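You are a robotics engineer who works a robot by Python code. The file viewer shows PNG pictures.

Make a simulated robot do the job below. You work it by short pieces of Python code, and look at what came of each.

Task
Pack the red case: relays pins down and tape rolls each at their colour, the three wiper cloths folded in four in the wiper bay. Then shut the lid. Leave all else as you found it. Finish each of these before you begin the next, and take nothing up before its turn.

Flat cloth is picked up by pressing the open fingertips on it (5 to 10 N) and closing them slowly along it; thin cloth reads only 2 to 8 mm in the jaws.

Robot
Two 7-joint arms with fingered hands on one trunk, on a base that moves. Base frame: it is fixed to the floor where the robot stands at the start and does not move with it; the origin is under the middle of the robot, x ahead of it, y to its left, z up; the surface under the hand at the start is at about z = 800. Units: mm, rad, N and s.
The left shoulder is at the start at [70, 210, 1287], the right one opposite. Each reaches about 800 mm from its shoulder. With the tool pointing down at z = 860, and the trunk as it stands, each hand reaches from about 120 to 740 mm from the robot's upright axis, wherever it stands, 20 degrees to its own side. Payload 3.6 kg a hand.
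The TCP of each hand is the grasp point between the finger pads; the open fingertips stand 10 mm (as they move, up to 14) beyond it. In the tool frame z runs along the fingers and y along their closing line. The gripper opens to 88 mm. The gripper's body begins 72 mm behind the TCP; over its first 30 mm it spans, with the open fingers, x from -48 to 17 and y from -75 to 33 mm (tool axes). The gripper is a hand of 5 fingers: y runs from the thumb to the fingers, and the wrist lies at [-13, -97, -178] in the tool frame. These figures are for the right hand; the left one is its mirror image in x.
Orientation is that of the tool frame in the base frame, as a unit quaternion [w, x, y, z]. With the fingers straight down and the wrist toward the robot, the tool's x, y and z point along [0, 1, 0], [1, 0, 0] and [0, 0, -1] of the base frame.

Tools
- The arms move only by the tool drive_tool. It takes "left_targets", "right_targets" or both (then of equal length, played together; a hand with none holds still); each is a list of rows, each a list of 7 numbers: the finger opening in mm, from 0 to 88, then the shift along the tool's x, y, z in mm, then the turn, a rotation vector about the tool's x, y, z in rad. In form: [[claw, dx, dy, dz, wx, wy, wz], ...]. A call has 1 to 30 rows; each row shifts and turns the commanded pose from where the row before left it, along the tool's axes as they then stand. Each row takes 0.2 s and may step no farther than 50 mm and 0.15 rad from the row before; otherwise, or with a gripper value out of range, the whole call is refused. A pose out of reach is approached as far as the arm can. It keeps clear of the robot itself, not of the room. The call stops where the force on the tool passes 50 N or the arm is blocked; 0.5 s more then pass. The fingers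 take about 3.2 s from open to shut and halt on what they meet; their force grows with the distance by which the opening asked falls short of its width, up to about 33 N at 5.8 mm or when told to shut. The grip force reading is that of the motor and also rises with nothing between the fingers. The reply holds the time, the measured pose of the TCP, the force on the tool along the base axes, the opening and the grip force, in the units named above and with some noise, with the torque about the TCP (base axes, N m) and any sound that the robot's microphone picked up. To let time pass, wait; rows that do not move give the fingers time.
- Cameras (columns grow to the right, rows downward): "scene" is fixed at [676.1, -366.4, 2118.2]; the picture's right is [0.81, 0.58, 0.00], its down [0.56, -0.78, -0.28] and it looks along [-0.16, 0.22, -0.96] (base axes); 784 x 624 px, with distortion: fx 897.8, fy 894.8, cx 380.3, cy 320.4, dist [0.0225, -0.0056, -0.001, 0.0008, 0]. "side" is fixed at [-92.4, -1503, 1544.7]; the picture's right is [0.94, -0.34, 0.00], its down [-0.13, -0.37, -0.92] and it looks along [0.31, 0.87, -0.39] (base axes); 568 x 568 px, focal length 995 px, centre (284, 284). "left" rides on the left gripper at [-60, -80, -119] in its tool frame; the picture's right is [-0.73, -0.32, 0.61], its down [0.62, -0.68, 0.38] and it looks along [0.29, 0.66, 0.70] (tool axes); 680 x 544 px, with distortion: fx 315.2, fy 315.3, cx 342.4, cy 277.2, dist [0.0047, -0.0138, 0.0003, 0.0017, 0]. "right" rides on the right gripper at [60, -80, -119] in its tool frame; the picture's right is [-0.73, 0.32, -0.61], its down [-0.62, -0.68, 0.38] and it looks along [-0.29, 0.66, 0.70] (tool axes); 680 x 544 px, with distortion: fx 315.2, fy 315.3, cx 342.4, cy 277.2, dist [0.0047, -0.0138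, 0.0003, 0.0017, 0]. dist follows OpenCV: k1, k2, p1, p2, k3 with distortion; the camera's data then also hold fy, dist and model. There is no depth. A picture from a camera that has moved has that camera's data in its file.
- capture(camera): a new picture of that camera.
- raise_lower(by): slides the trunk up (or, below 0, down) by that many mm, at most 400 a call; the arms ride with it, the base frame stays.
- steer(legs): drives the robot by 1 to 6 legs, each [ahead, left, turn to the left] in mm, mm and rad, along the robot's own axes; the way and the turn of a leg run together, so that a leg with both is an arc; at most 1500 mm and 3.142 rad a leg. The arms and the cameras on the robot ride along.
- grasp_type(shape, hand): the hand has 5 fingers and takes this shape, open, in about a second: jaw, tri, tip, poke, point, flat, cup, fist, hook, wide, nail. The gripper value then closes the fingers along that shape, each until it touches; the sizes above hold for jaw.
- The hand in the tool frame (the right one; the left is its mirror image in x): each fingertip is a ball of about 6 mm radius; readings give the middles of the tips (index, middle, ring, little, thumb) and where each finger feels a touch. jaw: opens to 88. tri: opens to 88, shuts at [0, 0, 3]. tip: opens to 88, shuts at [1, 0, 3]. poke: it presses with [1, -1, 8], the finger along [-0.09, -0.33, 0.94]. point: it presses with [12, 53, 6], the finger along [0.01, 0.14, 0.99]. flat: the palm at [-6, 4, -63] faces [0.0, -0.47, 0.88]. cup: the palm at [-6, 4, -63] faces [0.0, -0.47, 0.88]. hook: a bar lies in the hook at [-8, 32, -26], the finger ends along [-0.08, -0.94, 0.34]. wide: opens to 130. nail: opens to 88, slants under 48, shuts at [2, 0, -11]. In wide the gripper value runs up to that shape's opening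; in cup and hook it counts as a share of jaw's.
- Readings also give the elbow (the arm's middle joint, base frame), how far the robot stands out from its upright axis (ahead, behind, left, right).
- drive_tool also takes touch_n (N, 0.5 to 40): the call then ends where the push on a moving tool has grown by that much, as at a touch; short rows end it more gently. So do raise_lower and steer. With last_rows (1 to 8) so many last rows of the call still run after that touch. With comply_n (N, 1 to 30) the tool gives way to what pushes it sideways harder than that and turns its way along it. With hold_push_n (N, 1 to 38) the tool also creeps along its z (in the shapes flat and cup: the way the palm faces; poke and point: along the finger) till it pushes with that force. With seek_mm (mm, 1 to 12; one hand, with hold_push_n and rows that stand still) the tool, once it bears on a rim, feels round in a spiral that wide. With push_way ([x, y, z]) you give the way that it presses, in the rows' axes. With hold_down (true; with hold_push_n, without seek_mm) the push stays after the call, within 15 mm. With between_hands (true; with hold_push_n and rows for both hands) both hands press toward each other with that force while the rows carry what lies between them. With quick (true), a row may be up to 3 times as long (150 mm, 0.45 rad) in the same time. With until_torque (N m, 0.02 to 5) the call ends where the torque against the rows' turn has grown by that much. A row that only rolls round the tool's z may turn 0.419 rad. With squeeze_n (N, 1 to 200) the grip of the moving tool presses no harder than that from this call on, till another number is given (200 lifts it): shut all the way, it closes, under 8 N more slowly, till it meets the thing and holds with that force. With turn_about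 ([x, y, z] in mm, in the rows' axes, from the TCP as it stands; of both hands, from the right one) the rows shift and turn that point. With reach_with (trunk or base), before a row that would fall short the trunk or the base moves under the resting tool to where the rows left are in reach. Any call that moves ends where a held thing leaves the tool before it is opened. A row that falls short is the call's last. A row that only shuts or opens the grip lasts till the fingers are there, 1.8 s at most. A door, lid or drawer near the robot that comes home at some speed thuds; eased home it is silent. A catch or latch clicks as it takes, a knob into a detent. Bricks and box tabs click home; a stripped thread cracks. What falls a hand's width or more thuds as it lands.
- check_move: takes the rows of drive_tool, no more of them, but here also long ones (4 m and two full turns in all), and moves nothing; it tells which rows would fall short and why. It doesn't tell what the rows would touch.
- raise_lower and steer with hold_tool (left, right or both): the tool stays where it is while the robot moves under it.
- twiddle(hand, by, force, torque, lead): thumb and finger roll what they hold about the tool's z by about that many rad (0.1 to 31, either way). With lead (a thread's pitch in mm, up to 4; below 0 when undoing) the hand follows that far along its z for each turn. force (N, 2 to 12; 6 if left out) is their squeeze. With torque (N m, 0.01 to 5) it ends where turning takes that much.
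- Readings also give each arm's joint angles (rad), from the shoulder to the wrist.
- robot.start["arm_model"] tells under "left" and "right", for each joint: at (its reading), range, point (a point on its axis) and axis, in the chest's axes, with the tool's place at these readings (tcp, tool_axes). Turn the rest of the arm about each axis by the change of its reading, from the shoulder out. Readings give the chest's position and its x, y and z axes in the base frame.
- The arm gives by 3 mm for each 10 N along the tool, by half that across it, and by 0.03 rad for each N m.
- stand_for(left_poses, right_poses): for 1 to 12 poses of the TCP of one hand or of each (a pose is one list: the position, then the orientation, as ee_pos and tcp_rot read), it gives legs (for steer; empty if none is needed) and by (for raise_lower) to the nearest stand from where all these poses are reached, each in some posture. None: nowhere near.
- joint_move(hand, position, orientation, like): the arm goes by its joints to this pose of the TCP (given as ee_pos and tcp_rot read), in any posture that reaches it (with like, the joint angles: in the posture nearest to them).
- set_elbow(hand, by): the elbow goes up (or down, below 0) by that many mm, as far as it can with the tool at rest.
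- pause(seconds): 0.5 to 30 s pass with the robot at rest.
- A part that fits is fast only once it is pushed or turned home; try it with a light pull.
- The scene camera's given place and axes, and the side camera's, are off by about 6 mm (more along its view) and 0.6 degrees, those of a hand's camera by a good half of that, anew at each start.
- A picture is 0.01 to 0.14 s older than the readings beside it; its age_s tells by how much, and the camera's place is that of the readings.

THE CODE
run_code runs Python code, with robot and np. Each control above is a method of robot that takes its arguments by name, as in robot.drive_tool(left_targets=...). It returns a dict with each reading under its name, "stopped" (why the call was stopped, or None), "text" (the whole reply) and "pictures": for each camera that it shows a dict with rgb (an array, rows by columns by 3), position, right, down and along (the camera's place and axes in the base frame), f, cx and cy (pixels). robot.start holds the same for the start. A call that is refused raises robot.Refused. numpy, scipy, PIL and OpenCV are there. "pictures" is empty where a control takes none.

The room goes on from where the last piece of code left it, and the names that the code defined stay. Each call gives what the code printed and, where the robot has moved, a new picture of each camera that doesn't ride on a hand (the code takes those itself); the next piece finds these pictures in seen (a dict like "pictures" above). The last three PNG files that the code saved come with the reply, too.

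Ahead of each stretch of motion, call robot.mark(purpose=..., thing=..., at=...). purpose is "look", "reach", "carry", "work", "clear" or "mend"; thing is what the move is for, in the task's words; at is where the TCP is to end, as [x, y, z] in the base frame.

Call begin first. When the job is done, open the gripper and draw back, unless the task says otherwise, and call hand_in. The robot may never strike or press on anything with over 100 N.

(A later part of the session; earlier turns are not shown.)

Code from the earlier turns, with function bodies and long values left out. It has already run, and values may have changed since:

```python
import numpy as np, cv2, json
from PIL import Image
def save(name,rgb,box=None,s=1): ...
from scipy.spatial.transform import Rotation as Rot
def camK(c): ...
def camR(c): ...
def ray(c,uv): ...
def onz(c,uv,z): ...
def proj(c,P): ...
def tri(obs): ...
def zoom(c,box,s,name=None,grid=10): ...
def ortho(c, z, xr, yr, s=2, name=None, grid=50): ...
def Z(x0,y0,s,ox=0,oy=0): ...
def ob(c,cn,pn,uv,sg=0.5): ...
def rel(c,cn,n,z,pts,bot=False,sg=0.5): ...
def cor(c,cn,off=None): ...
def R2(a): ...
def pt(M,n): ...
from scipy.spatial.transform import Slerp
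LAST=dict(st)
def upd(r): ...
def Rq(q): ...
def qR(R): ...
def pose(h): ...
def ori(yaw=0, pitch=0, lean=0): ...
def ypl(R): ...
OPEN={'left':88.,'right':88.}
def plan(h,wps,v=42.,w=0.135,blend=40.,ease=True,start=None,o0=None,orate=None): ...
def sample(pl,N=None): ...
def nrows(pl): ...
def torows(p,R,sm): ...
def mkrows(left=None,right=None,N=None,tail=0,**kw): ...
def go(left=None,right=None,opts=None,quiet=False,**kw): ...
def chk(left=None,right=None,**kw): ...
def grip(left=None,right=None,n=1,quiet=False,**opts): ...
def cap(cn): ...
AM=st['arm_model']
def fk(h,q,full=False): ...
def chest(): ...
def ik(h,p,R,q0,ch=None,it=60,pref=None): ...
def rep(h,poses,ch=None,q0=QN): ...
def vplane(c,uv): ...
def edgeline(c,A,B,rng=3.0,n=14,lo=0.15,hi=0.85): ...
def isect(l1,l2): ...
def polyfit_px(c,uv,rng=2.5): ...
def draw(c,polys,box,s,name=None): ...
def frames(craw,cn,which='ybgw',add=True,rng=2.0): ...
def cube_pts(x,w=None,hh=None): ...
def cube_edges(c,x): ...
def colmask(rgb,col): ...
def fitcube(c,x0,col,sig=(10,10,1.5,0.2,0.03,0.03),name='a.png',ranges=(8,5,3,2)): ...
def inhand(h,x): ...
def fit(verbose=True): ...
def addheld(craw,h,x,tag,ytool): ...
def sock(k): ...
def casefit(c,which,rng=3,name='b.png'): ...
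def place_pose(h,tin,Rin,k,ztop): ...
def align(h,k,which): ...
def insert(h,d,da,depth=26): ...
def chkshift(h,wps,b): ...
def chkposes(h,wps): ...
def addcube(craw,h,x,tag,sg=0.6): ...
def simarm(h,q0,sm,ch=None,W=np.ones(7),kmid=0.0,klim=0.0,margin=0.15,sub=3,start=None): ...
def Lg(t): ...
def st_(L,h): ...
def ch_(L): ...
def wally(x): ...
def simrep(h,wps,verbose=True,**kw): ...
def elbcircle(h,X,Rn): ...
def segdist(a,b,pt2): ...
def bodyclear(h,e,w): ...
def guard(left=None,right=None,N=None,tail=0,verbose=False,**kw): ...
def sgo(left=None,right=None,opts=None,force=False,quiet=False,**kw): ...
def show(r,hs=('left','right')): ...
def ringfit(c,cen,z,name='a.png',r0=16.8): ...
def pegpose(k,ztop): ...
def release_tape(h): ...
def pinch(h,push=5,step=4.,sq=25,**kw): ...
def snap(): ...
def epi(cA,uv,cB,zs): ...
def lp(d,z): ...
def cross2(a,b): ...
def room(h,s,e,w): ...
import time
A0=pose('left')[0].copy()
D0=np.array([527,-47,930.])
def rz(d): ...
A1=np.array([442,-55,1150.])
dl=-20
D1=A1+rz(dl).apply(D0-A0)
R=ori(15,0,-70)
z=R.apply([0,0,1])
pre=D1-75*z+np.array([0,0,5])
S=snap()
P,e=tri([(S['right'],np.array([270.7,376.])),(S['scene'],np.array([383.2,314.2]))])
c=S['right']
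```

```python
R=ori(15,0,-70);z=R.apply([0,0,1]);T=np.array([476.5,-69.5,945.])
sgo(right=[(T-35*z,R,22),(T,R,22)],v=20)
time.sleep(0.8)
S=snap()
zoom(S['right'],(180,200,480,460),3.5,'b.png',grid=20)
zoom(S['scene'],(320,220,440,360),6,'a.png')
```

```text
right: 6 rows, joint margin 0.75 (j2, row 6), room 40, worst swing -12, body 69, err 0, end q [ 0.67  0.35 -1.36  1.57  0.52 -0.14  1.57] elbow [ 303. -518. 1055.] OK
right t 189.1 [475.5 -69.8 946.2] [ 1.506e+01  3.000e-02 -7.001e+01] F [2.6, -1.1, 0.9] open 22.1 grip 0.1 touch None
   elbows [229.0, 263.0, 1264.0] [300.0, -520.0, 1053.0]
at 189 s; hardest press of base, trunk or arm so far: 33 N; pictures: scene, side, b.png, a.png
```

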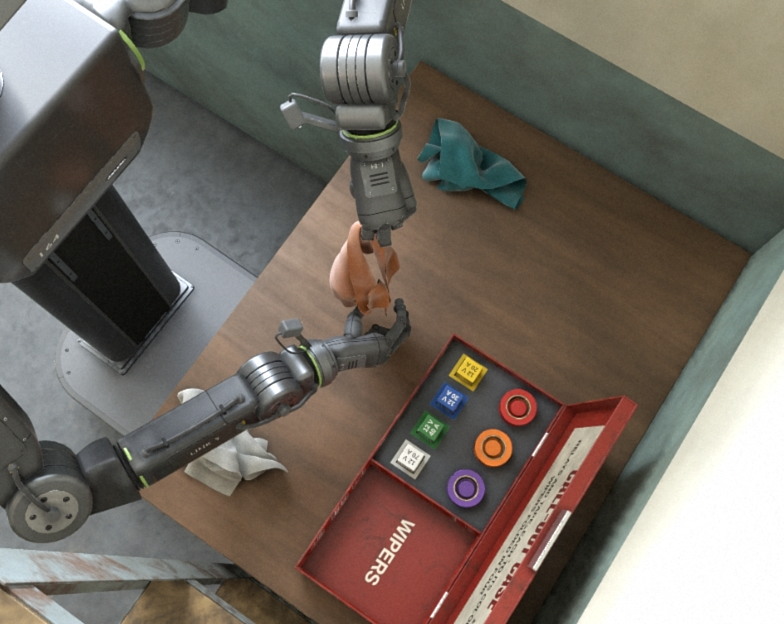

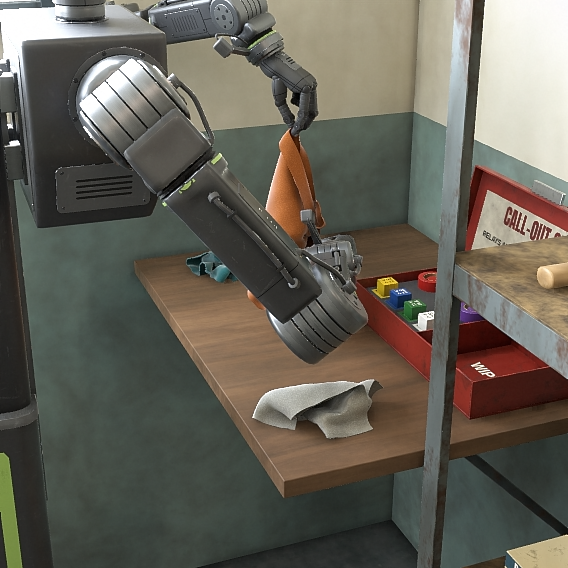

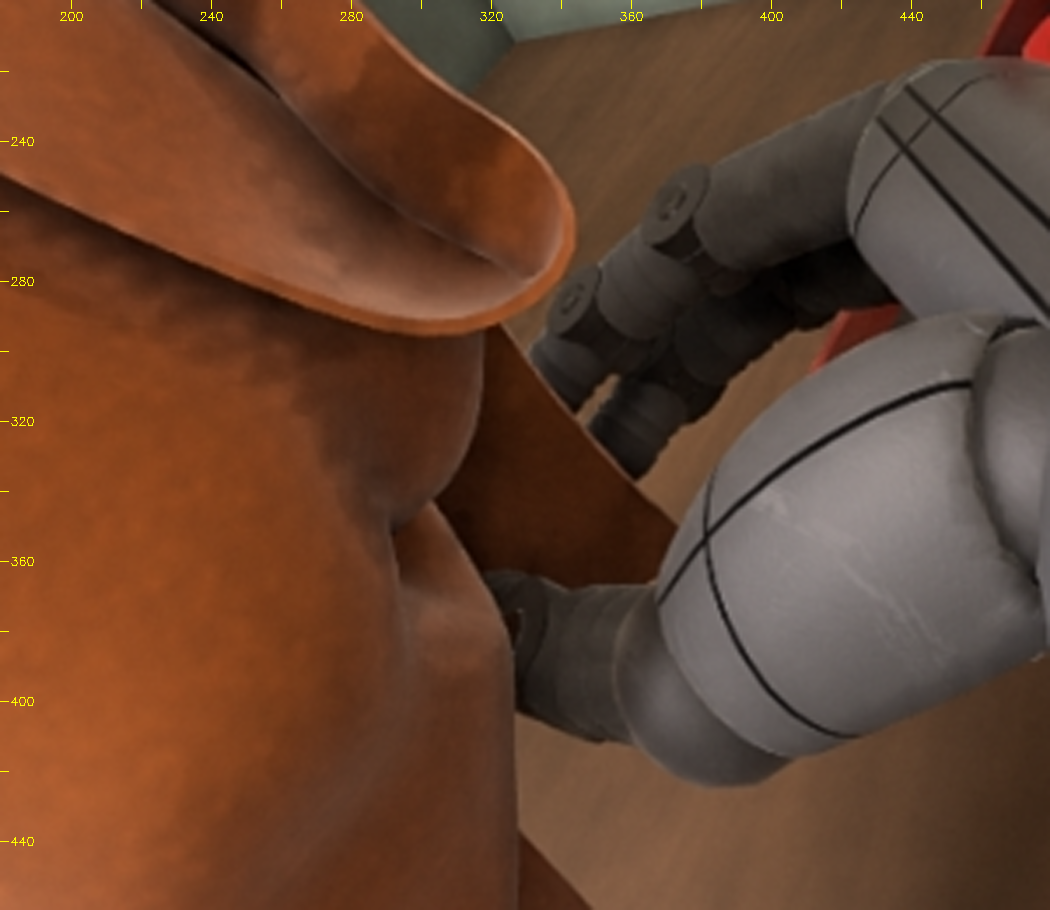

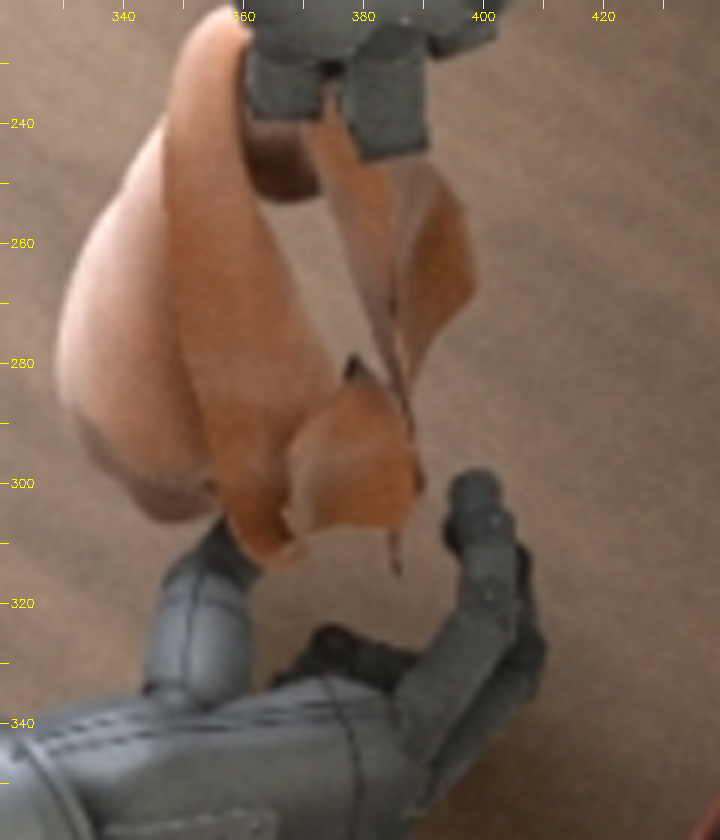

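```python
def guardS(sms,verbose=False):
    ok=True;c,A=chest()
    for h,sm in sms.items():
        o=simarm(h,LAST[h+'_joint angles'],sm);rg=np.array(AM[h]['range']);s=c+A@np.array(AM[h]['point'][1])
        mg=np.array([np.minimum(a[0]-rg[:,0],rg[:,1]-a[0]) for a in o]);cl=min(room(h,s,a[1],a[2]) for a in o);bc=min(bodyclear(h,a[1],a[2]) for a in o)
        worst=1e9
        for a in o:
            e,w=a[1],a[2];u=(w-s)/np.linalg.norm(w-s);cen=s+u*((e-s)@u)
            for th in np.linspace(-np.pi,np.pi,24,endpoint=False):
                worst=min(worst,room(h,s,cen+Rot.from_rotvec(u*th).apply(e-cen),w))
        i,j=np.unravel_index(mg.argmin(),mg.shape);er=max(a[3] for a in o)
        tight=mg.min()<0.06 or bc<15
        good=cl>15 and er<3 and not(tight and worst<10)
        print(f"{h}: {len(sm)} rows, joint margin {mg.min():.2f} (j{j+1}, row {i+1}), room {cl:.0f}, worst swing {worst:.0f}, body {bc:.0f}, err {er:.0f}, end q {o[-1][0].round(2)} elbow {o[-1][1].round(0)}",'OK' if good else 'NOT OK')
        if verbose:
            for (X,Rn,_),a in zip(sm,o): print('   ',X.round(0),ypl(Rn).round(0),a[0].round(2),a[1].round(0))
        ok&=good
    return ok
def tt(N):
    w=np.ones(N)
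    if N>=4: w[0]=.5;w[-1]=.3;w[-2]=.7
    return np.cumsum(w)/w.sum()
def runS(sms,opts=None,force=False,dry=False,verbose=False):
    ok=guardS(sms,verbose)
    a={h+'_targets':torows(*pose(h),sm) for h,sm in sms.items()}
    for k,v in a.items():
        v=np.array(v);print('  ',k,'max step',np.linalg.norm(v[:,1:4],axis=1).max().round(1),np.linalg.norm(v[:,4:],axis=1).max().round(3))
    t=robot.check_move(**{k:v[:30] for k,v in a.items()})['text']
    if 'fall short' in t: print(t.split('\n')[0][:400]);ok=False
    if dry: return ok
    if not(ok or force): raise RuntimeError('not moved')
    n=len(next(iter(a.values())))
    for i in range(0,n,30):
        r=upd(robot.drive_tool(**{k:v[i:i+30] for k,v in a.items()},**(opts or {})))
        for k,v in a.items(): OPEN[k[:-8]]=v[i:i+30][-1][0]
        if r.get('stopped'): break
    show(r,list(sms));print('   elbows',LAST['left_elbow'],LAST['right_elbow'])
    return r
def slerp(Ra,Rb,t): return Slerp([0,1],Rot.concatenate([Ra,Rb]))(float(np.clip(t,0,1)))
def spread(hold,Hend,RH,Oend,RO,N=12,sag=8):
    # hand `hold` goes straight; the other one swings on an arc about it
    o='right' if hold=='left' else 'left'
    p0,R0h=pose(hold);q0,R0o=pose(o);Hend=np.array(Hend,float);Oend=np.array(Oend,float)
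    d0=q0-p0;d1=Oend-Hend;l0=np.linalg.norm(d0);l1=np.linalg.norm(d1);u0=d0/l0;u1=d1/l1;th=np.arccos(u0@u1)
    sh=[];so=[]
    for t in tt(N):
        p=p0+(Hend-p0)*t;u=(np.sin((1-t)*th)*u0+np.sin(t*th)*u1)/np.sin(th)
        sh.append((p,slerp(R0h,RH,t),0.));so.append((p+u*(l0+(l1-l0)*t-sag*4*t*(1-t)),slerp(R0o,RO,t),0.))
    return {hold:sh,o:so}
sm=spread('left',(460,-5,1110),ori(-35),(460,-210,1110),ori(22,0,-20),N=12)
print(runS(sm,dry=True))
```

```text
left: 12 rows, joint margin 0.12 (j4, row 1), room 14, worst swing 14, body 163, err 0, end q [ 1.16  1.38 -1.12  2.34  1.33 -1.05  0.37] elbow [ 192.  277. 1263.] NOT OK
right: 12 rows, joint margin 0.25 (j6, row 12), room 30, worst swing -13, body 75, err 0, end q [ 1.41  0.66 -1.45  2.25  0.96 -1.16  1.4 ] elbow [ 372. -604. 1247.] OK
   left_targets max step 6.3 0.011
   right_targets max step 23.8 0.084
False
at 189 s; hardest press of base, trunk or arm so far: 33 N; pictures: scene, side
```

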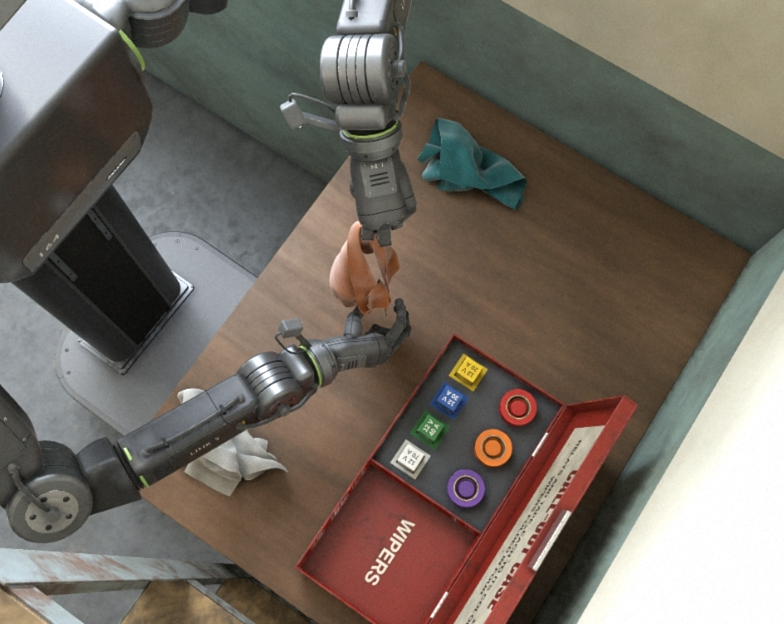

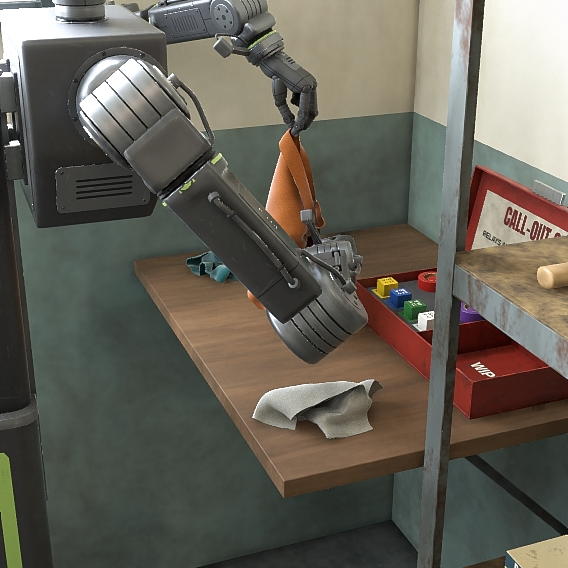

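```python
sm=spread('left',(455,-28,1105),ori(-32),(455,-233,1105),ori(18,0,-18),N=12)
if runS(sm,dry=True):
    pinch('right',0,step=6)
    robot.mark(purpose='work',thing='orange wiper cloth (spread it between both hands)',at=[455,-233,1105])
    sm=spread('left',(455,-28,1105),ori(-32),(455,-233,1105),ori(18,0,-18),N=12)
    runS(sm)
    time.sleep(1.5)
    S=snap()
    zoom(S['scene'],(250,180,460,440),4,'a.png')
    Image.fromarray(np.hstack([S['left']['rgb'],S['right']['rgb']])).save('b.png')
    zoom(S['side'],(220,110,420,350),4,'c.png')
```

```text
left: 12 rows, joint margin 0.11 (j4, row 5), room 21, worst swing 21, body 162, err 0, end q [ 1.16  1.32 -1.13  2.39  1.21 -1.11  0.55] elbow [ 210.  271. 1255.] OK
right: 12 rows, joint margin 0.15 (j6, row 12), room 41, worst swing -11, body 75, err 0, end q [ 1.35  0.7  -1.4   2.32  0.9  -1.26  1.44] elbow [ 361. -616. 1234.] OK
   left_targets max step 5.1 0.016
   right_targets max step 25.7 0.087
right t 192.2 [475.7 -70.  946.4] [ 1.506e+01  3.000e-02 -7.001e+01] F [2.6, -1.1, 1.1] open 1.4 grip 25.1 touch None
left: 12 rows, joint margin 0.11 (j4, row 5), room 21, worst swing 21, body 162, err 0, end q [ 1.16  1.32 -1.13  2.39  1.21 -1.11  0.55] elbow [ 210.  271. 1255.] OK
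right: 12 rows, joint margin 0.15 (j6, row 12), room 41, worst swing -11, body 75, err 0, end q [ 1.35  0.7  -1.4   2.32  0.9  -1.26  1.44] elbow [ 361. -616. 1234.] OK
   left_targets max step 5.1 0.016
   right_targets max step 25.7 0.087
left t 195.6 [ 454.1  -29.6 1104.8] [-32.1    0.21  -0.15] F [-0.2, -4.2, 0.8] open 0.0 grip 24.8 touch None
right t 195.6 [ 454.1 -232.8 1104.9] [ 18.09   0.19 -17.76] F [1.2, 4.1, -0.2] open 0.0 grip 25.0 touch None
   elbows [207.0, 270.0, 1255.0] [363.0, -619.0, 1251.0]
at 198 s; hardest press of base, trunk or arm so far: 33 N; pictures: scene, side, a.png, b.png, c.png
```

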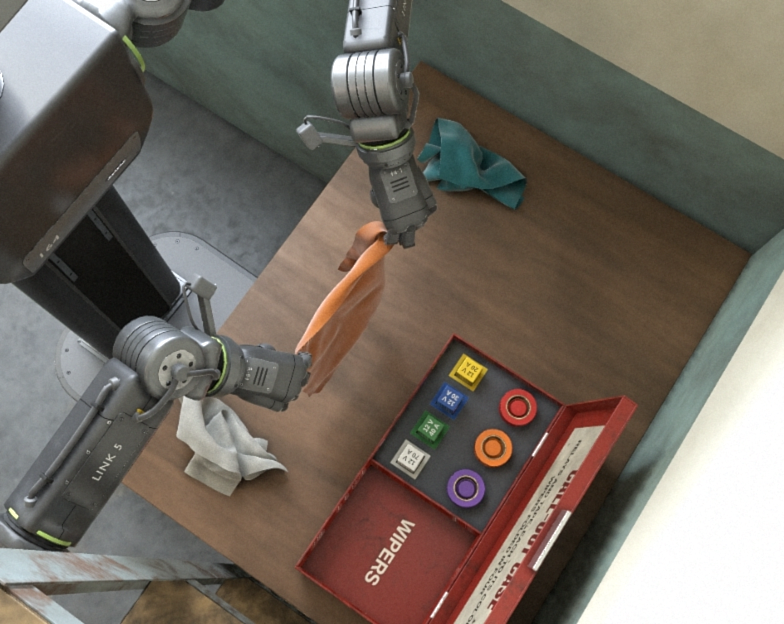

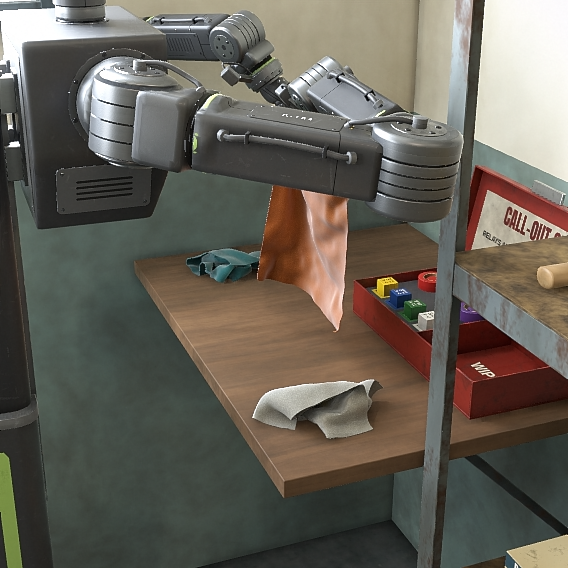

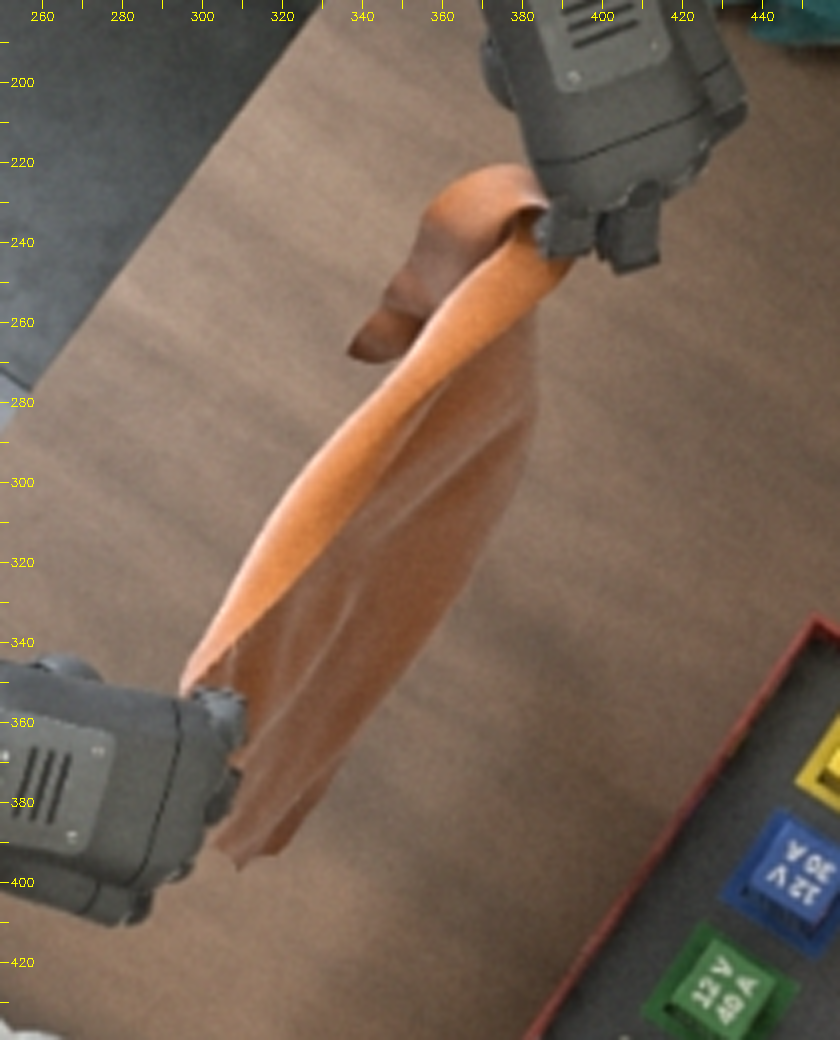

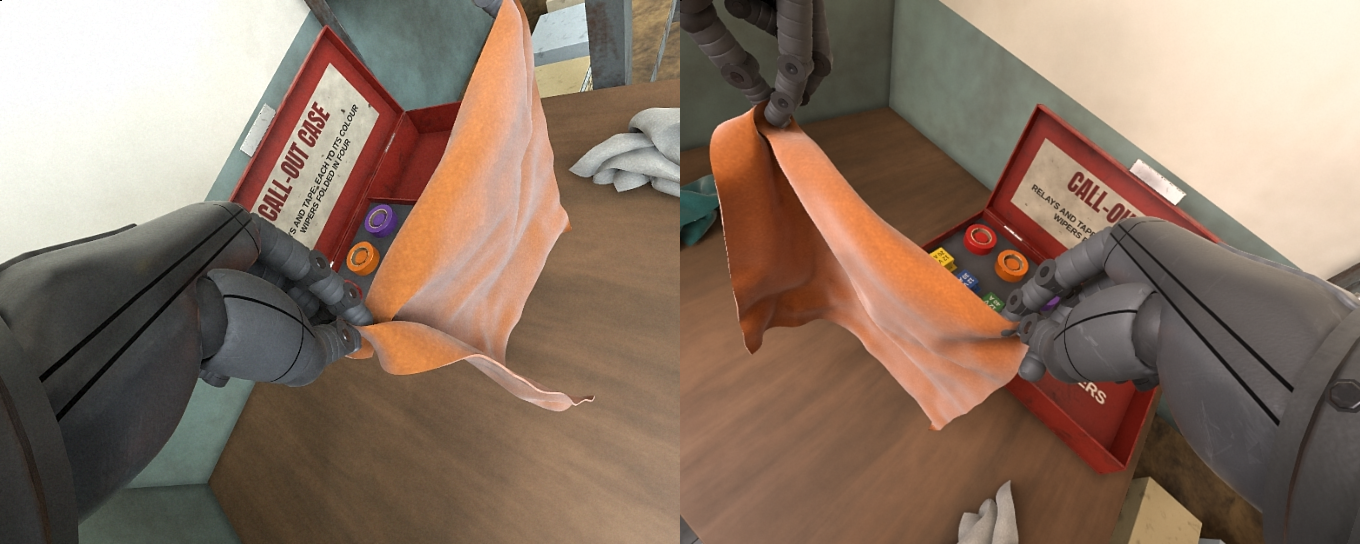

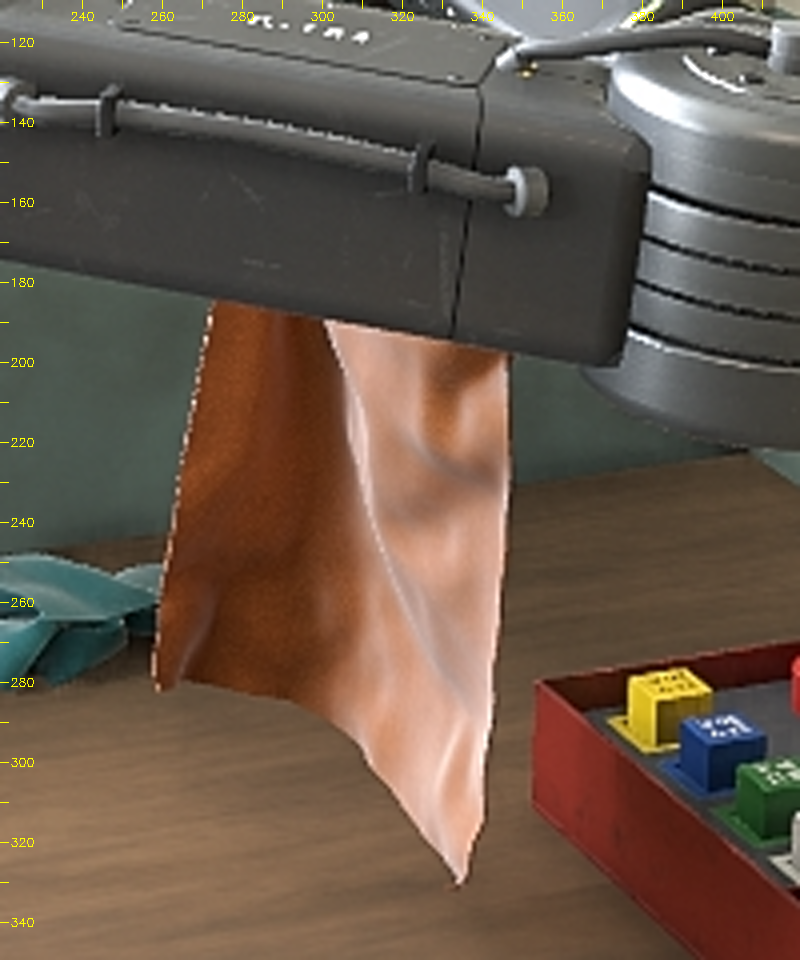

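```python
Bp,e=tri([(S['scene'],np.array([336.3,267.5])),(S['side'],np.array([258.5,281.5])),(S['right'],np.array([73.,353.])),(S['left'],np.array([593.,399.]))]);print('B',Bp,e)
Cp,e=tri([(S['scene'],np.array([308.8,396.5])),(S['side'],np.array([334.,330.])),(S['right'],np.array([254.,430.])),(S['left'],np.array([570.,231.]))]);print('C',Cp,e)
def RY(d): return Rot.from_euler('y',-d,degrees=True)
def path2(Lw,Rw,N,blend=40):
    # same parameter for both hands: waypoints paired one to one
    out={}
    pl={h:plan(h,w,blend=blend) for h,w in(('left',Lw),('right',Rw))}
    s=np.r_[0,np.cumsum(np.maximum(np.diff(pl['left']['s']),np.diff(pl['right']['s'])))]
    for h in pl:
        pl[h]['s']=s;pl[h]['T']=s[-1];out[h]=sample(pl[h],N)
    return out
for yl,pt in[(-85,20),(-85,35),(-70,30)]:
    Lw=[((525,-35,1065),RY(pt)*ori(yl),0),((480,-35,990),RY(pt)*ori(yl),0),((350,-35,880),RY(pt)*ori(yl),0),((450,-35,880),RY(pt/2)*ori(yl),0),((520,-35,825),RY(0)*ori(yl),0)]
    Rw=[((525,-237,1065),RY(pt)*ori(10,0,-10),0),((480,-237,990),RY(pt)*ori(10,0,-5),0),((350,-237,880),RY(pt)*ori(10,0,0),0),((450,-237,880),RY(pt/2)*ori(10,0,0),0),((520,-237,825),RY(0)*ori(10,0,0),0)]
    print(yl,pt);guardS(path2(Lw,Rw,28),verbose=(pt==35))
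zoom(S['left'],(300,200,520,440),4,'a.png',grid=20)
zoom(S['right'],(0,60,400,440),2.6,'b.png',grid=20)
```

```text
B [380.10583873 -60.00876441 899.8286344 ] [array([-0.5,  3.1]), array([-0.2, -1.3]), array([-1.,  1.]), array([-0. ,  4.6])]
C [ 451.22751409 -222.68340648  866.68819666] [array([ 0.5, -3.4]), array([0.9, 2.4]), array([-2.7,  0.6]), array([-3. , -5.1])]
-85 20
left: 28 rows, joint margin 0.13 (j4, row 1), room 18, worst swing 18, body 126, err 0, end q [ 0.86  0.8  -1.38  1.33  1.85 -0.84 -1.31] elbow [ 291.  181. 1135.] OK
right: 28 rows, joint margin 0.00 (j6, row 16), room -3, worst swing -10, body 31, err 48, end q [ 1.53  0.   -2.57  1.61  0.48 -0.82  2.29] elbow [ 419. -425. 1248.] NOT OK
-85 35
left: 28 rows, joint margin 0.12 (j4, row 1), room 15, worst swing 15, body 129, err 0, end q [ 1.03  0.81 -1.66  1.33  2.04 -0.73 -1.37] elbow [ 309.  182. 1161.] NOT OK
    [ 457.  -30. 1103.] [-34.   1.  -2.] [ 1.15  1.32 -1.13  2.39  1.19 -1.08  0.51] [ 209.  270. 1253.]
    [ 463.  -30. 1100.] [-39.   2.  -4.] [ 1.14  1.32 -1.14  2.38  1.17 -1.04  0.41] [ 209.  270. 1251.]
    [ 469.  -31. 1096.] [-43.   4.  -7.] [ 1.13  1.32 -1.15  2.37  1.16 -0.99  0.32] [ 209.  270. 1250.]
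    [ 475.  -31. 1093.] [-48.   4. -10.] [ 1.12  1.31 -1.16  2.36  1.15 -0.95  0.22] [ 209.  270. 1249.]
    [ 481.  -32. 1089.] [-53.   5. -13.] [ 1.11  1.31 -1.18  2.34  1.15 -0.9   0.12] [ 209.  270. 1247.]
    [ 487.  -32. 1086.] [-57.   6. -16.] [ 1.1   1.31 -1.19  2.32  1.15 -0.85  0.01] [ 209.  269. 1246.]
    [ 493.  -33. 1083.] [-62.   6. -19.] [ 1.09  1.31 -1.2   2.3   1.16 -0.81 -0.11] [ 209.  269. 1245.]
    [ 499.  -33. 1079.] [-66.   6. -22.] [ 1.09  1.31 -1.21  2.28  1.18 -0.76 -0.23] [ 209.  269. 1243.]
    [ 503.  -33. 1075.] [-71.   5. -25.] [ 1.08  1.31 -1.22  2.27  1.2  -0.72 -0.35] [ 209.  269. 1242.]
    [ 506.  -34. 1071.] [-76.   5. -28.] [ 1.07  1.31 -1.24  2.25  1.24 -0.68 -0.48] [ 209.  269. 1241.]
    [ 509.  -34. 1067.] [-80.   4. -31.] [ 1.07  1.31 -1.25  2.23  1.28 -0.64 -0.62] [ 208.  269. 1240.]
    [ 511.  -34. 1062.] [-85.   3. -34.] [ 1.06  1.31 -1.27  2.21  1.32 -0.6  -0.77] [ 207.  269. 1240.]
    [ 509.  -35. 1040.] [-86.   3. -35.] [ 1.02  1.3  -1.3   2.2   1.28 -0.55 -0.8 ] [ 207.  268. 1233.]
    [ 495.  -35. 1015.] [-86.   3. -35.] [ 0.95  1.32 -1.33  2.21  1.17 -0.48 -0.75] [ 200.  270. 1229.]
    [477. -35. 992.] [-86.   3. -35.] [ 0.88  1.33 -1.35  2.24  1.04 -0.42 -0.68] [ 192.  271. 1225.]
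    [457. -35. 971.] [-86.   3. -35.] [ 0.79  1.35 -1.36  2.26  0.88 -0.37 -0.58] [ 183.  273. 1221.]
    [436. -35. 952.] [-86.   3. -35.] [ 0.68  1.37 -1.34  2.28  0.69 -0.33 -0.45] [ 172.  274. 1218.]
    [414. -35. 934.] [-86.   3. -35.] [ 0.54  1.38 -1.3   2.3   0.47 -0.3  -0.31] [ 162.  275. 1213.]
    [392. -35. 915.] [-86.   3. -35.] [ 0.38  1.37 -1.24  2.3   0.24 -0.28 -0.15] [ 152.  275. 1207.]
    [370. -35. 896.] [-86.   3. -35.] [ 0.2   1.36 -1.15  2.29  0.01 -0.27 -0.01] [ 141.  274. 1198.]
    [374. -35. 882.] [-86.   3. -31.] [ 0.34  1.33 -1.28  2.24  0.2  -0.26 -0.14] [ 152.  271. 1192.]
    [400. -35. 880.] [-86.   2. -26.] [ 0.69  1.29 -1.54  2.16  0.65 -0.27 -0.42] [ 183.  266. 1197.]
    [428. -35. 879.] [-85.   2. -21.] [ 0.95  1.22 -1.72  2.06  1.09 -0.3  -0.69] [ 217.  258. 1203.]
    [455. -35. 871.] [-85.   1. -16.] [ 1.07  1.13 -1.79  1.91  1.48 -0.36 -0.96] [ 246.  245. 1203.]
    [478. -35. 858.] [-85.   1. -11.] [ 1.07  1.03 -1.76  1.75  1.75 -0.46 -1.15] [ 268.  229. 1193.]
    [499. -35. 842.] [-85.   0.  -5.] [ 1.05  0.93 -1.7   1.56  1.92 -0.58 -1.27] [ 288.  209. 1177.]
    [514. -35. 830.] [-85.   0.  -2.] [ 1.03  0.85 -1.67  1.41  2.01 -0.68 -1.34] [ 302.  191. 1166.]
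    [520. -35. 825.] [-85.  -0.  -0.] [ 1.03  0.81 -1.66  1.33  2.04 -0.73 -1.37] [ 309.  182. 1161.]
right: 28 rows, joint margin 0.00 (j6, row 12), room -0, worst swing -11, body 34, err 65, end q [ 1.53  0.   -2.56  1.61  0.48 -0.82  2.29] elbow [ 419. -426. 1248.] NOT OK
    [ 457. -233. 1103.] [ 18.   2. -17.] [ 1.42  0.7  -1.49  2.33  0.87 -1.23  1.49] [ 364. -617. 1249.]
    [ 463. -233. 1100.] [ 17.   5. -16.] [ 1.41  0.7  -1.5   2.33  0.78 -1.24  1.52] [ 365. -615. 1246.]
    [ 469. -234. 1096.] [ 16.   7. -14.] [ 1.4   0.69 -1.52  2.34  0.69 -1.26  1.54] [ 365. -613. 1242.]
    [ 475. -234. 1093.] [ 15.  10. -13.] [ 1.38  0.68 -1.54  2.35  0.6  -1.28  1.56] [ 366. -611. 1237.]
    [ 481. -234. 1090.] [ 15.  13. -12.] [ 1.37  0.67 -1.56  2.35  0.52 -1.3   1.57] [ 367. -609. 1232.]
    [ 487. -235. 1086.] [ 14.  16. -11.] [ 1.35  0.66 -1.58  2.35  0.43 -1.32  1.59] [ 367. -606. 1227.]
    [ 493. -235. 1083.] [ 14.  19. -10.] [ 1.33  0.65 -1.61  2.34  0.34 -1.34  1.6 ] [ 368. -603. 1222.]
    [ 499. -235. 1079.] [13. 22. -8.] [ 1.32  0.64 -1.63  2.34  0.25 -1.37  1.62] [ 368. -601. 1216.]
    [ 503. -236. 1075.] [13. 25. -7.] [ 1.3   0.63 -1.66  2.33  0.16 -1.39  1.63] [ 368. -597. 1210.]
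    [ 506. -236. 1071.] [13. 28. -6.] [ 1.37  0.6  -1.77  2.32  0.08 -1.41  1.72] [ 376. -591. 1224.]
    [ 509. -236. 1067.] [12. 31. -5.] [ 1.84  0.36 -2.28  2.31  0.12 -1.41  2.26] [ 403. -527. 1344.]
    [ 511. -236. 1062.] [12. 34. -3.] [ 2.06  0.06 -2.53  2.29  0.18 -1.41  2.64] [ 396. -442. 1406.]
    [ 509. -237. 1040.] [12. 34. -1.] [ 2.02 -0.01 -2.57  2.25  0.2  -1.41  2.68] [ 400. -421. 1396.]
    [ 495. -237. 1015.] [12. 34.  0.] [ 1.97 -0.06 -2.57  2.24  0.24 -1.41  2.68] [ 404. -405. 1381.]
    [ 477. -237.  992.] [12. 34.  2.] [ 1.95 -0.16 -2.57  2.22  0.32 -1.41  2.74] [ 401. -375. 1372.]
    [ 457. -237.  971.] [12. 34.  3.] [ 1.99 -0.38 -2.57  2.22  0.49 -1.41  2.9 ] [ 378. -311. 1374.]
    [ 436. -237.  952.] [12. 34.  4.] [ 1.94 -0.4  -2.57  2.22  0.52 -1.41  2.91] [ 379. -306. 1361.]
    [ 414. -237.  934.] [12. 34.  4.] [ 1.88 -0.4  -2.57  2.22  0.53 -1.41  2.91] [ 383. -306. 1344.]
    [ 392. -237.  915.] [12. 34.  5.] [ 1.81 -0.4  -2.57  2.2   0.54 -1.41  2.9 ] [ 387. -306. 1326.]
    [ 370. -237.  896.] [12. 34.  6.] [ 1.73 -0.4  -2.57  2.18  0.54 -1.41  2.88] [ 389. -306. 1305.]
    [ 374. -237.  882.] [12. 31.  6.] [ 1.69 -0.4  -2.57  2.14  0.53 -1.41  2.85] [ 390. -306. 1291.]
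    [ 400. -237.  880.] [11. 26.  5.] [ 1.69 -0.4  -2.57  2.1   0.52 -1.41  2.81] [ 390. -307. 1292.]
    [ 428. -237.  879.] [11. 21.  4.] [ 1.55 -0.08 -2.57  2.04  0.26 -1.41  2.55] [ 417. -401. 1254.]
    [ 455. -237.  871.] [10. 16.  3.] [ 1.53 -0.03 -2.57  1.97  0.25 -1.41  2.5 ] [ 418. -415. 1247.]
    [ 478. -237.  858.] [10. 10.  2.] [ 1.55  0.   -2.56  1.88  0.3  -1.21  2.45] [ 419. -424. 1253.]
    [ 499. -237.  842.] [10.  5.  1.] [ 1.55  0.01 -2.55  1.76  0.37 -1.02  2.38] [ 419. -428. 1252.]
    [ 514. -237.  830.] [10.  2.  0.] [ 1.54  0.01 -2.56  1.66  0.44 -0.88  2.32] [ 419. -427. 1250.]
    [ 520. -237.  825.] [10. -0. -0.] [ 1.53  0.   -2.56  1.61  0.48 -0.82  2.29] [ 419. -426. 1248.]
-70 30
left: 28 rows, joint margin 0.12 (j4, row 1), room 15, worst swing 15, body 134, err 0, end q [ 1.09  0.86 -1.8   1.46  1.96 -0.47 -1.04] elbow [ 305.  194. 1176.] OK
right: 28 rows, joint margin 0.00 (j6, row 12), room -4, worst swing -13, body 33, err 58, end q [ 1.53  0.   -2.57  1.61  0.48 -0.82  2.3 ] elbow [ 419. -425. 1249.] NOT OK
at 198 s; hardest press of base, trunk or arm so far: 33 N; pictures: a.png, b.png
```

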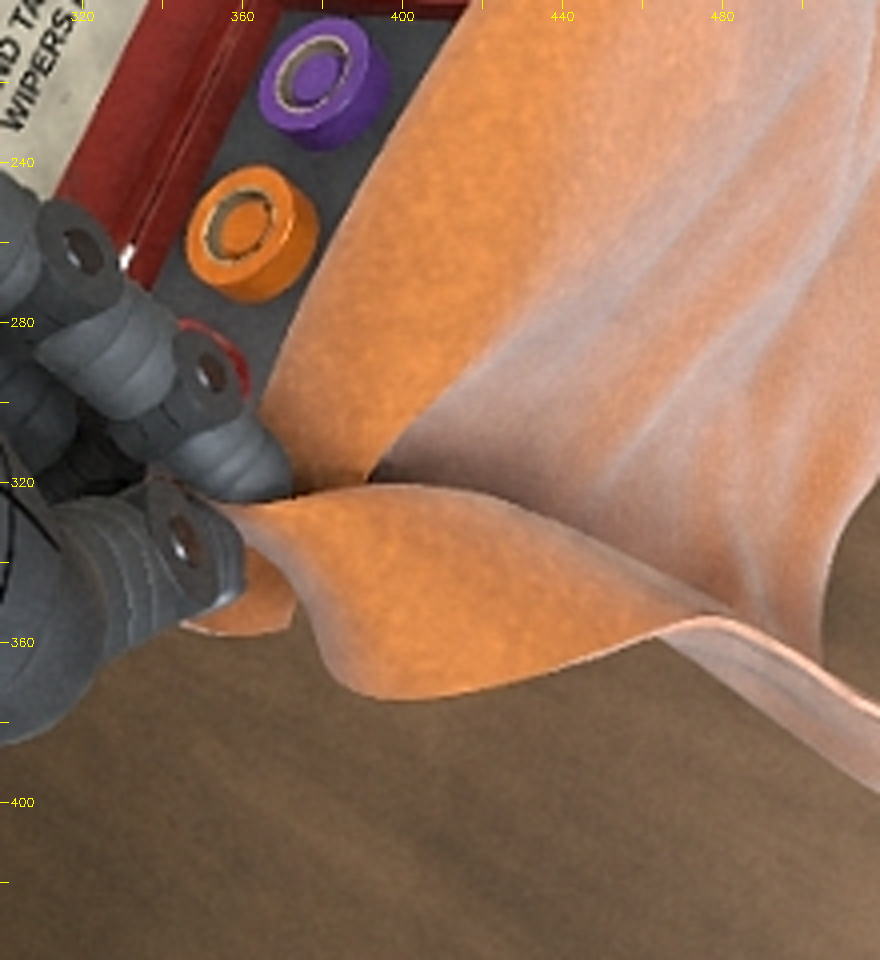

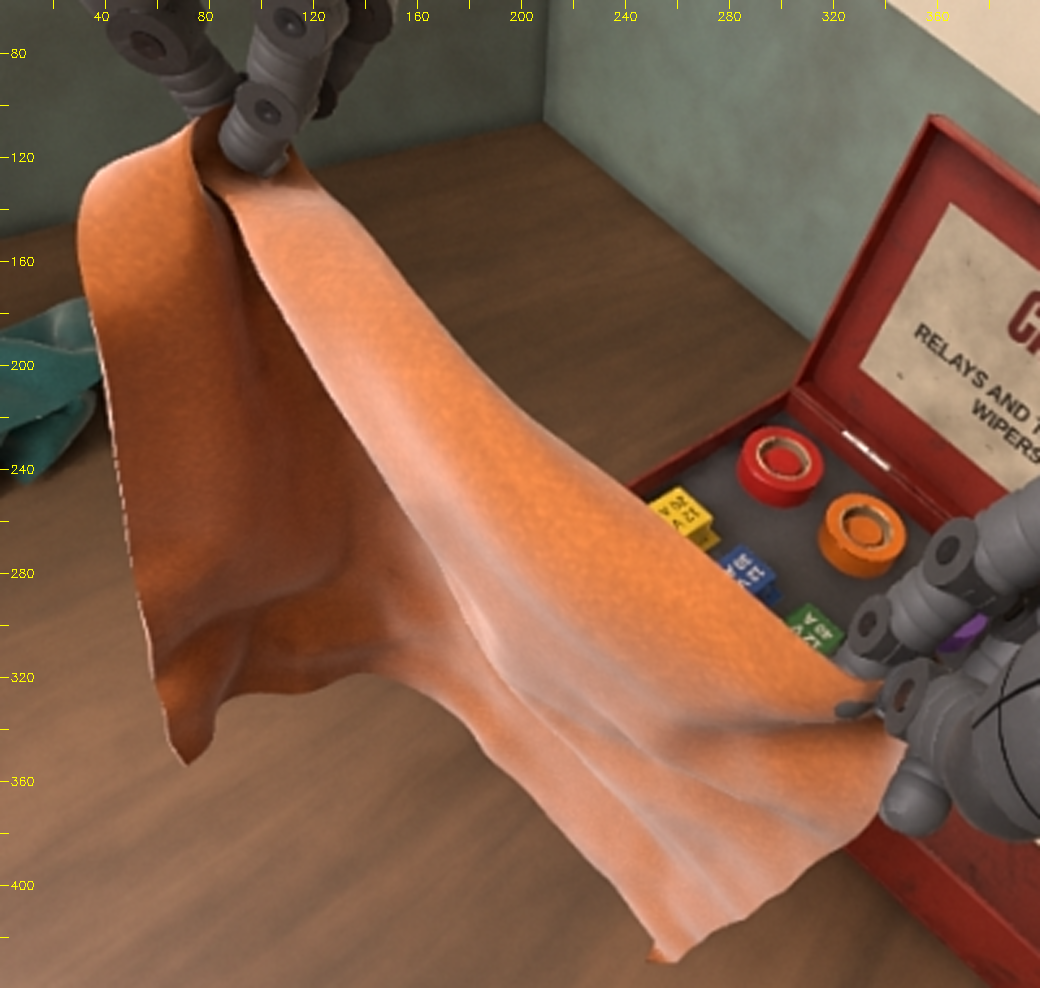

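```python
for yl,yr,pt,ln in[(-85,35,15,-10),(-85,45,20,-10),(-80,40,25,-15),(-85,35,25,0)]:
    RL=RY(pt)*ori(yl);RRr=RY(pt)*ori(yr,0,ln)
    Lw=[((520,-35,1065),RL,0),((470,-35,970),RL,0),((370,-35,870),RL,0),((310,-35,830),RY(5)*ori(yl),0)]
    Rw=[((520,-237,1065),RRr,0),((470,-237,970),RRr,0),((370,-237,870),RRr,0),((305,-237,830),RY(5)*ori(yr,0,ln),0)]
    print(yl,yr,pt,ln);guardS(path2(Lw,Rw,22),verbose=(yr==45))
```

```text
-85 35 15 -10
left: 22 rows, joint margin 0.13 (j4, row 1), room 22, worst swing 22, body 157, err 0, end q [ 0.54  1.26 -1.51  2.12  1.16 -0.4  -0.76] elbow [ 175.  263. 1181.] OK
right: 22 rows, joint margin 0.20 (j4, row 1), room 28, worst swing -9, body 63, err 0, end q [ 0.7   0.66 -1.9   2.17 -0.21 -1.05  1.44] elbow [ 275. -606. 1080.] OK
-85 45 20 -10
left: 22 rows, joint margin 0.13 (j4, row 1), room 22, worst swing 22, body 160, err 0, end q [ 0.57  1.26 -1.54  2.12  1.16 -0.39 -0.75] elbow [ 177.  263. 1182.] OK
    [ 458.  -30. 1103.] [-35.   1.  -1.] [ 1.15  1.32 -1.13  2.38  1.21 -1.08  0.49] [ 210.  270. 1253.]
    [ 464.  -30. 1099.] [-40.   2.  -3.] [ 1.14  1.31 -1.14  2.36  1.23 -1.03  0.36] [ 211.  269. 1251.]
    [ 471.  -31. 1095.] [-46.   2.  -5.] [ 1.13  1.3  -1.15  2.32  1.26 -0.99  0.23] [ 213.  269. 1249.]
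    [ 478.  -32. 1091.] [-51.   3.  -7.] [ 1.13  1.29 -1.16  2.29  1.29 -0.95  0.09] [ 215.  268. 1247.]
    [ 484.  -32. 1087.] [-56.   3.  -9.] [ 1.12  1.28 -1.17  2.26  1.33 -0.92 -0.05] [ 218.  266. 1245.]
    [ 491.  -33. 1083.] [-62.   3. -11.] [ 1.12  1.27 -1.17  2.22  1.38 -0.9  -0.2 ] [ 221.  265. 1243.]
    [ 496.  -33. 1078.] [-67.   3. -13.] [ 1.11  1.26 -1.18  2.18  1.43 -0.88 -0.35] [ 224.  263. 1240.]
    [ 501.  -34. 1074.] [-72.   3. -15.] [ 1.11  1.24 -1.18  2.15  1.49 -0.87 -0.5 ] [ 227.  262. 1238.]
    [ 504.  -34. 1069.] [-78.   3. -17.] [ 1.1   1.23 -1.19  2.12  1.54 -0.86 -0.65] [ 229.  260. 1235.]
    [ 507.  -34. 1064.] [-83.   2. -19.] [ 1.09  1.22 -1.19  2.09  1.59 -0.86 -0.79] [ 231.  259. 1233.]
    [ 507.  -35. 1044.] [-85.   2. -20.] [ 1.05  1.21 -1.21  2.07  1.59 -0.83 -0.87] [ 232.  257. 1227.]
    [ 495.  -35. 1017.] [-85.   2. -20.] [ 0.99  1.23 -1.24  2.09  1.53 -0.75 -0.87] [ 224.  259. 1221.]
    [480. -35. 990.] [-85.   2. -20.] [ 0.93  1.24 -1.28  2.11  1.47 -0.68 -0.87] [ 216.  261. 1216.]
    [462. -35. 965.] [-85.   2. -20.] [ 0.87  1.26 -1.32  2.13  1.4  -0.61 -0.85] [ 208.  263. 1212.]
    [442. -35. 942.] [-85.   2. -20.] [ 0.81  1.28 -1.35  2.16  1.31 -0.54 -0.82] [ 199.  265. 1209.]
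    [421. -35. 921.] [-85.   2. -20.] [ 0.75  1.3  -1.38  2.18  1.2  -0.47 -0.77] [ 190.  267. 1206.]
    [399. -35. 899.] [-85.   2. -20.] [ 0.67  1.3  -1.41  2.19  1.07 -0.41 -0.7 ] [ 182.  268. 1201.]
    [377. -35. 878.] [-85.   2. -20.] [ 0.58  1.3  -1.42  2.19  0.92 -0.35 -0.62] [ 174.  268. 1195.]
    [355. -35. 860.] [-85.   1. -16.] [ 0.56  1.3  -1.45  2.17  0.94 -0.35 -0.63] [ 172.  267. 1191.]
    [333. -35. 845.] [-85.   1. -11.] [ 0.57  1.28 -1.5   2.15  1.05 -0.37 -0.69] [ 174.  265. 1187.]
    [317. -35. 835.] [-85.   1.  -7.] [ 0.57  1.27 -1.53  2.13  1.13 -0.39 -0.73] [ 176.  264. 1184.]
    [310. -35. 830.] [-85.   0.  -5.] [ 0.57  1.26 -1.54  2.12  1.16 -0.39 -0.75] [ 177.  263. 1182.]
right: 22 rows, joint margin 0.20 (j4, row 1), room 28, worst swing -7, body 73, err 0, end q [ 0.72  0.69 -1.87  2.16 -0.1  -0.9   1.24] elbow [ 276. -614. 1088.] OK
    [ 458. -233. 1103.] [ 20.   1. -17.] [ 1.43  0.71 -1.49  2.31  0.9  -1.2   1.45] [ 364. -618. 1251.]
    [ 464. -233. 1099.] [ 22.   3. -15.] [ 1.43  0.71 -1.5   2.3   0.87 -1.18  1.39] [ 363. -618. 1250.]
    [ 471. -234. 1095.] [ 25.   5. -13.] [ 1.43  0.71 -1.52  2.28  0.84 -1.14  1.33] [ 363. -618. 1249.]
    [ 478. -234. 1091.] [ 28.   6. -11.] [ 1.42  0.71 -1.54  2.27  0.81 -1.11  1.27] [ 363. -619. 1249.]
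    [ 484. -235. 1087.] [30.  8. -9.] [ 1.42  0.71 -1.55  2.25  0.79 -1.08  1.21] [ 362. -619. 1248.]
    [ 491. -235. 1083.] [33.  9. -6.] [ 1.42  0.72 -1.57  2.23  0.76 -1.04  1.16] [ 362. -619. 1247.]
    [ 496. -236. 1078.] [36. 11. -4.] [ 1.42  0.72 -1.59  2.22  0.73 -1.01  1.11] [ 361. -620. 1246.]
    [ 501. -236. 1074.] [39. 12. -2.] [ 1.42  0.72 -1.61  2.21  0.7  -0.98  1.06] [ 361. -620. 1245.]
    [ 504. -236. 1069.] [42. 13.  1.] [ 1.41  0.72 -1.63  2.2   0.67 -0.94  1.01] [ 360. -621. 1244.]
    [ 507. -236. 1064.] [45. 14.  3.] [ 1.41  0.72 -1.64  2.19  0.63 -0.91  0.97] [ 360. -621. 1242.]
    [ 507. -237. 1044.] [47. 14.  4.] [ 1.37  0.72 -1.67  2.18  0.56 -0.88  0.96] [ 358. -621. 1231.]
    [ 495. -237. 1017.] [47. 14.  4.] [ 1.29  0.72 -1.69  2.19  0.45 -0.88  1.  ] [ 352. -621. 1212.]
    [ 480. -237.  990.] [47. 14.  4.] [ 1.21  0.72 -1.71  2.19  0.34 -0.89  1.03] [ 346. -621. 1192.]
    [ 462. -237.  965.] [47. 14.  4.] [ 1.13  0.72 -1.73  2.2   0.22 -0.9   1.07] [ 337. -621. 1173.]
    [ 442. -237.  942.] [47. 14.  4.] [ 1.05  0.72 -1.75  2.21  0.11 -0.92  1.1 ] [ 327. -621. 1155.]
    [ 421. -237.  921.] [47. 14.  4.] [ 0.97  0.72 -1.77  2.22 -0.   -0.93  1.13] [ 316. -621. 1137.]
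    [ 399. -237.  899.] [47. 14.  4.] [ 0.88  0.71 -1.79  2.21 -0.11 -0.95  1.16] [ 304. -620. 1120.]
    [ 377. -237.  878.] [47. 14.  4.] [ 0.8   0.71 -1.81  2.2  -0.22 -0.96  1.19] [ 290. -618. 1105.]
    [ 353. -237.  860.] [46. 11.  2.] [ 0.77  0.7  -1.83  2.19 -0.22 -0.95  1.21] [ 283. -617. 1097.]
    [ 329. -237.  845.] [46.  7. -2.] [ 0.74  0.7  -1.85  2.17 -0.16 -0.93  1.23] [ 280. -616. 1092.]
    [ 312. -237.  835.] [45.  5. -5.] [ 0.73  0.69 -1.86  2.16 -0.12 -0.91  1.24] [ 277. -615. 1089.]
    [ 305. -237.  830.] [45.  4. -6.] [ 0.72  0.69 -1.87  2.16 -0.1  -0.9   1.24] [ 276. -614. 1088.]
-80 40 25 -15
left: 22 rows, joint margin 0.12 (j4, row 1), room 20, worst swing 20, body 160, err 0, end q [ 0.59  1.27 -1.59  2.13  0.98 -0.34 -0.52] elbow [ 176.  264. 1185.] OK
right: 22 rows, joint margin 0.20 (j4, row 1), room 35, worst swing -11, body 74, err 0, end q [ 0.7   0.72 -1.84  2.15 -0.12 -0.85  1.35] elbow [ 268. -621. 1087.] OK
-85 35 25 0
left: 22 rows, joint margin 0.13 (j4, row 1), room 21, worst swing 21, body 162, err 0, end q [ 0.61  1.26 -1.59  2.12  1.15 -0.38 -0.74] elbow [ 180.  263. 1184.] OK
right: 22 rows, joint margin 0.00 (j6, row 18), room 26, worst swing -8, body 53, err 0, end q [ 0.8   0.52 -2.04  2.17 -0.22 -1.31  1.48] elbow [ 305. -571. 1081.] NOT OK
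at 198 s; hardest press of base, trunk or arm so far: 33 N; pictures: none, as the robot has not moved
```

```python
RL=RY(15)*ori(-88);RRr=RY(15)*ori(35,0,-10)
robot.mark(purpose='work',thing='orange wiper cloth (lay it flat)',at=[520,-236,1062])
runS(path2([((520,-35,1062),RL,0)],[((520,-236,1062),RRr,0)],9))
time.sleep(1.2)
S=snap()
zoom(S['scene'],(280,200,490,460),4,'a.png')
Image.fromarray(np.hstack([S['left']['rgb'],S['right']['rgb']])).save('b.png')
zoom(S['side'],(250,150,450,390),4,'c.png')
```

```text
left: 9 rows, joint margin 0.14 (j4, row 1), room 22, worst swing 22, body 155, err 0, end q [ 1.11  1.13 -1.17  1.95  1.71 -1.   -0.94] elbow [ 255.  246. 1225.] OK
right: 9 rows, joint margin 0.21 (j4, row 1), room 22, worst swing 18, body 125, err 0, end q [ 1.4   0.69 -1.62  2.15  0.64 -0.98  1.1 ] elbow [ 365. -613. 1239.] OK
   left_targets max step 10.4 0.133
   right_targets max step 10.4 0.06
left t 200.6 [ 520.7  -34.1 1062. ] [-87.79   0.75 -14.82] F [-0.2, -1.6, 0.4] open 0.0 grip 24.4 touch None
right t 200.6 [ 520.6 -236.1 1061.8] [35.5  11.99 -1.79] F [0.5, 2.3, 0.6] open 0.0 grip 24.9 touch None
   elbows [253.0, 247.0, 1231.0] [363.0, -614.0, 1237.0]
at 203 s; hardest press of base, trunk or arm so far: 33 N; pictures: scene, side, a.png, b.png, c.png
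```

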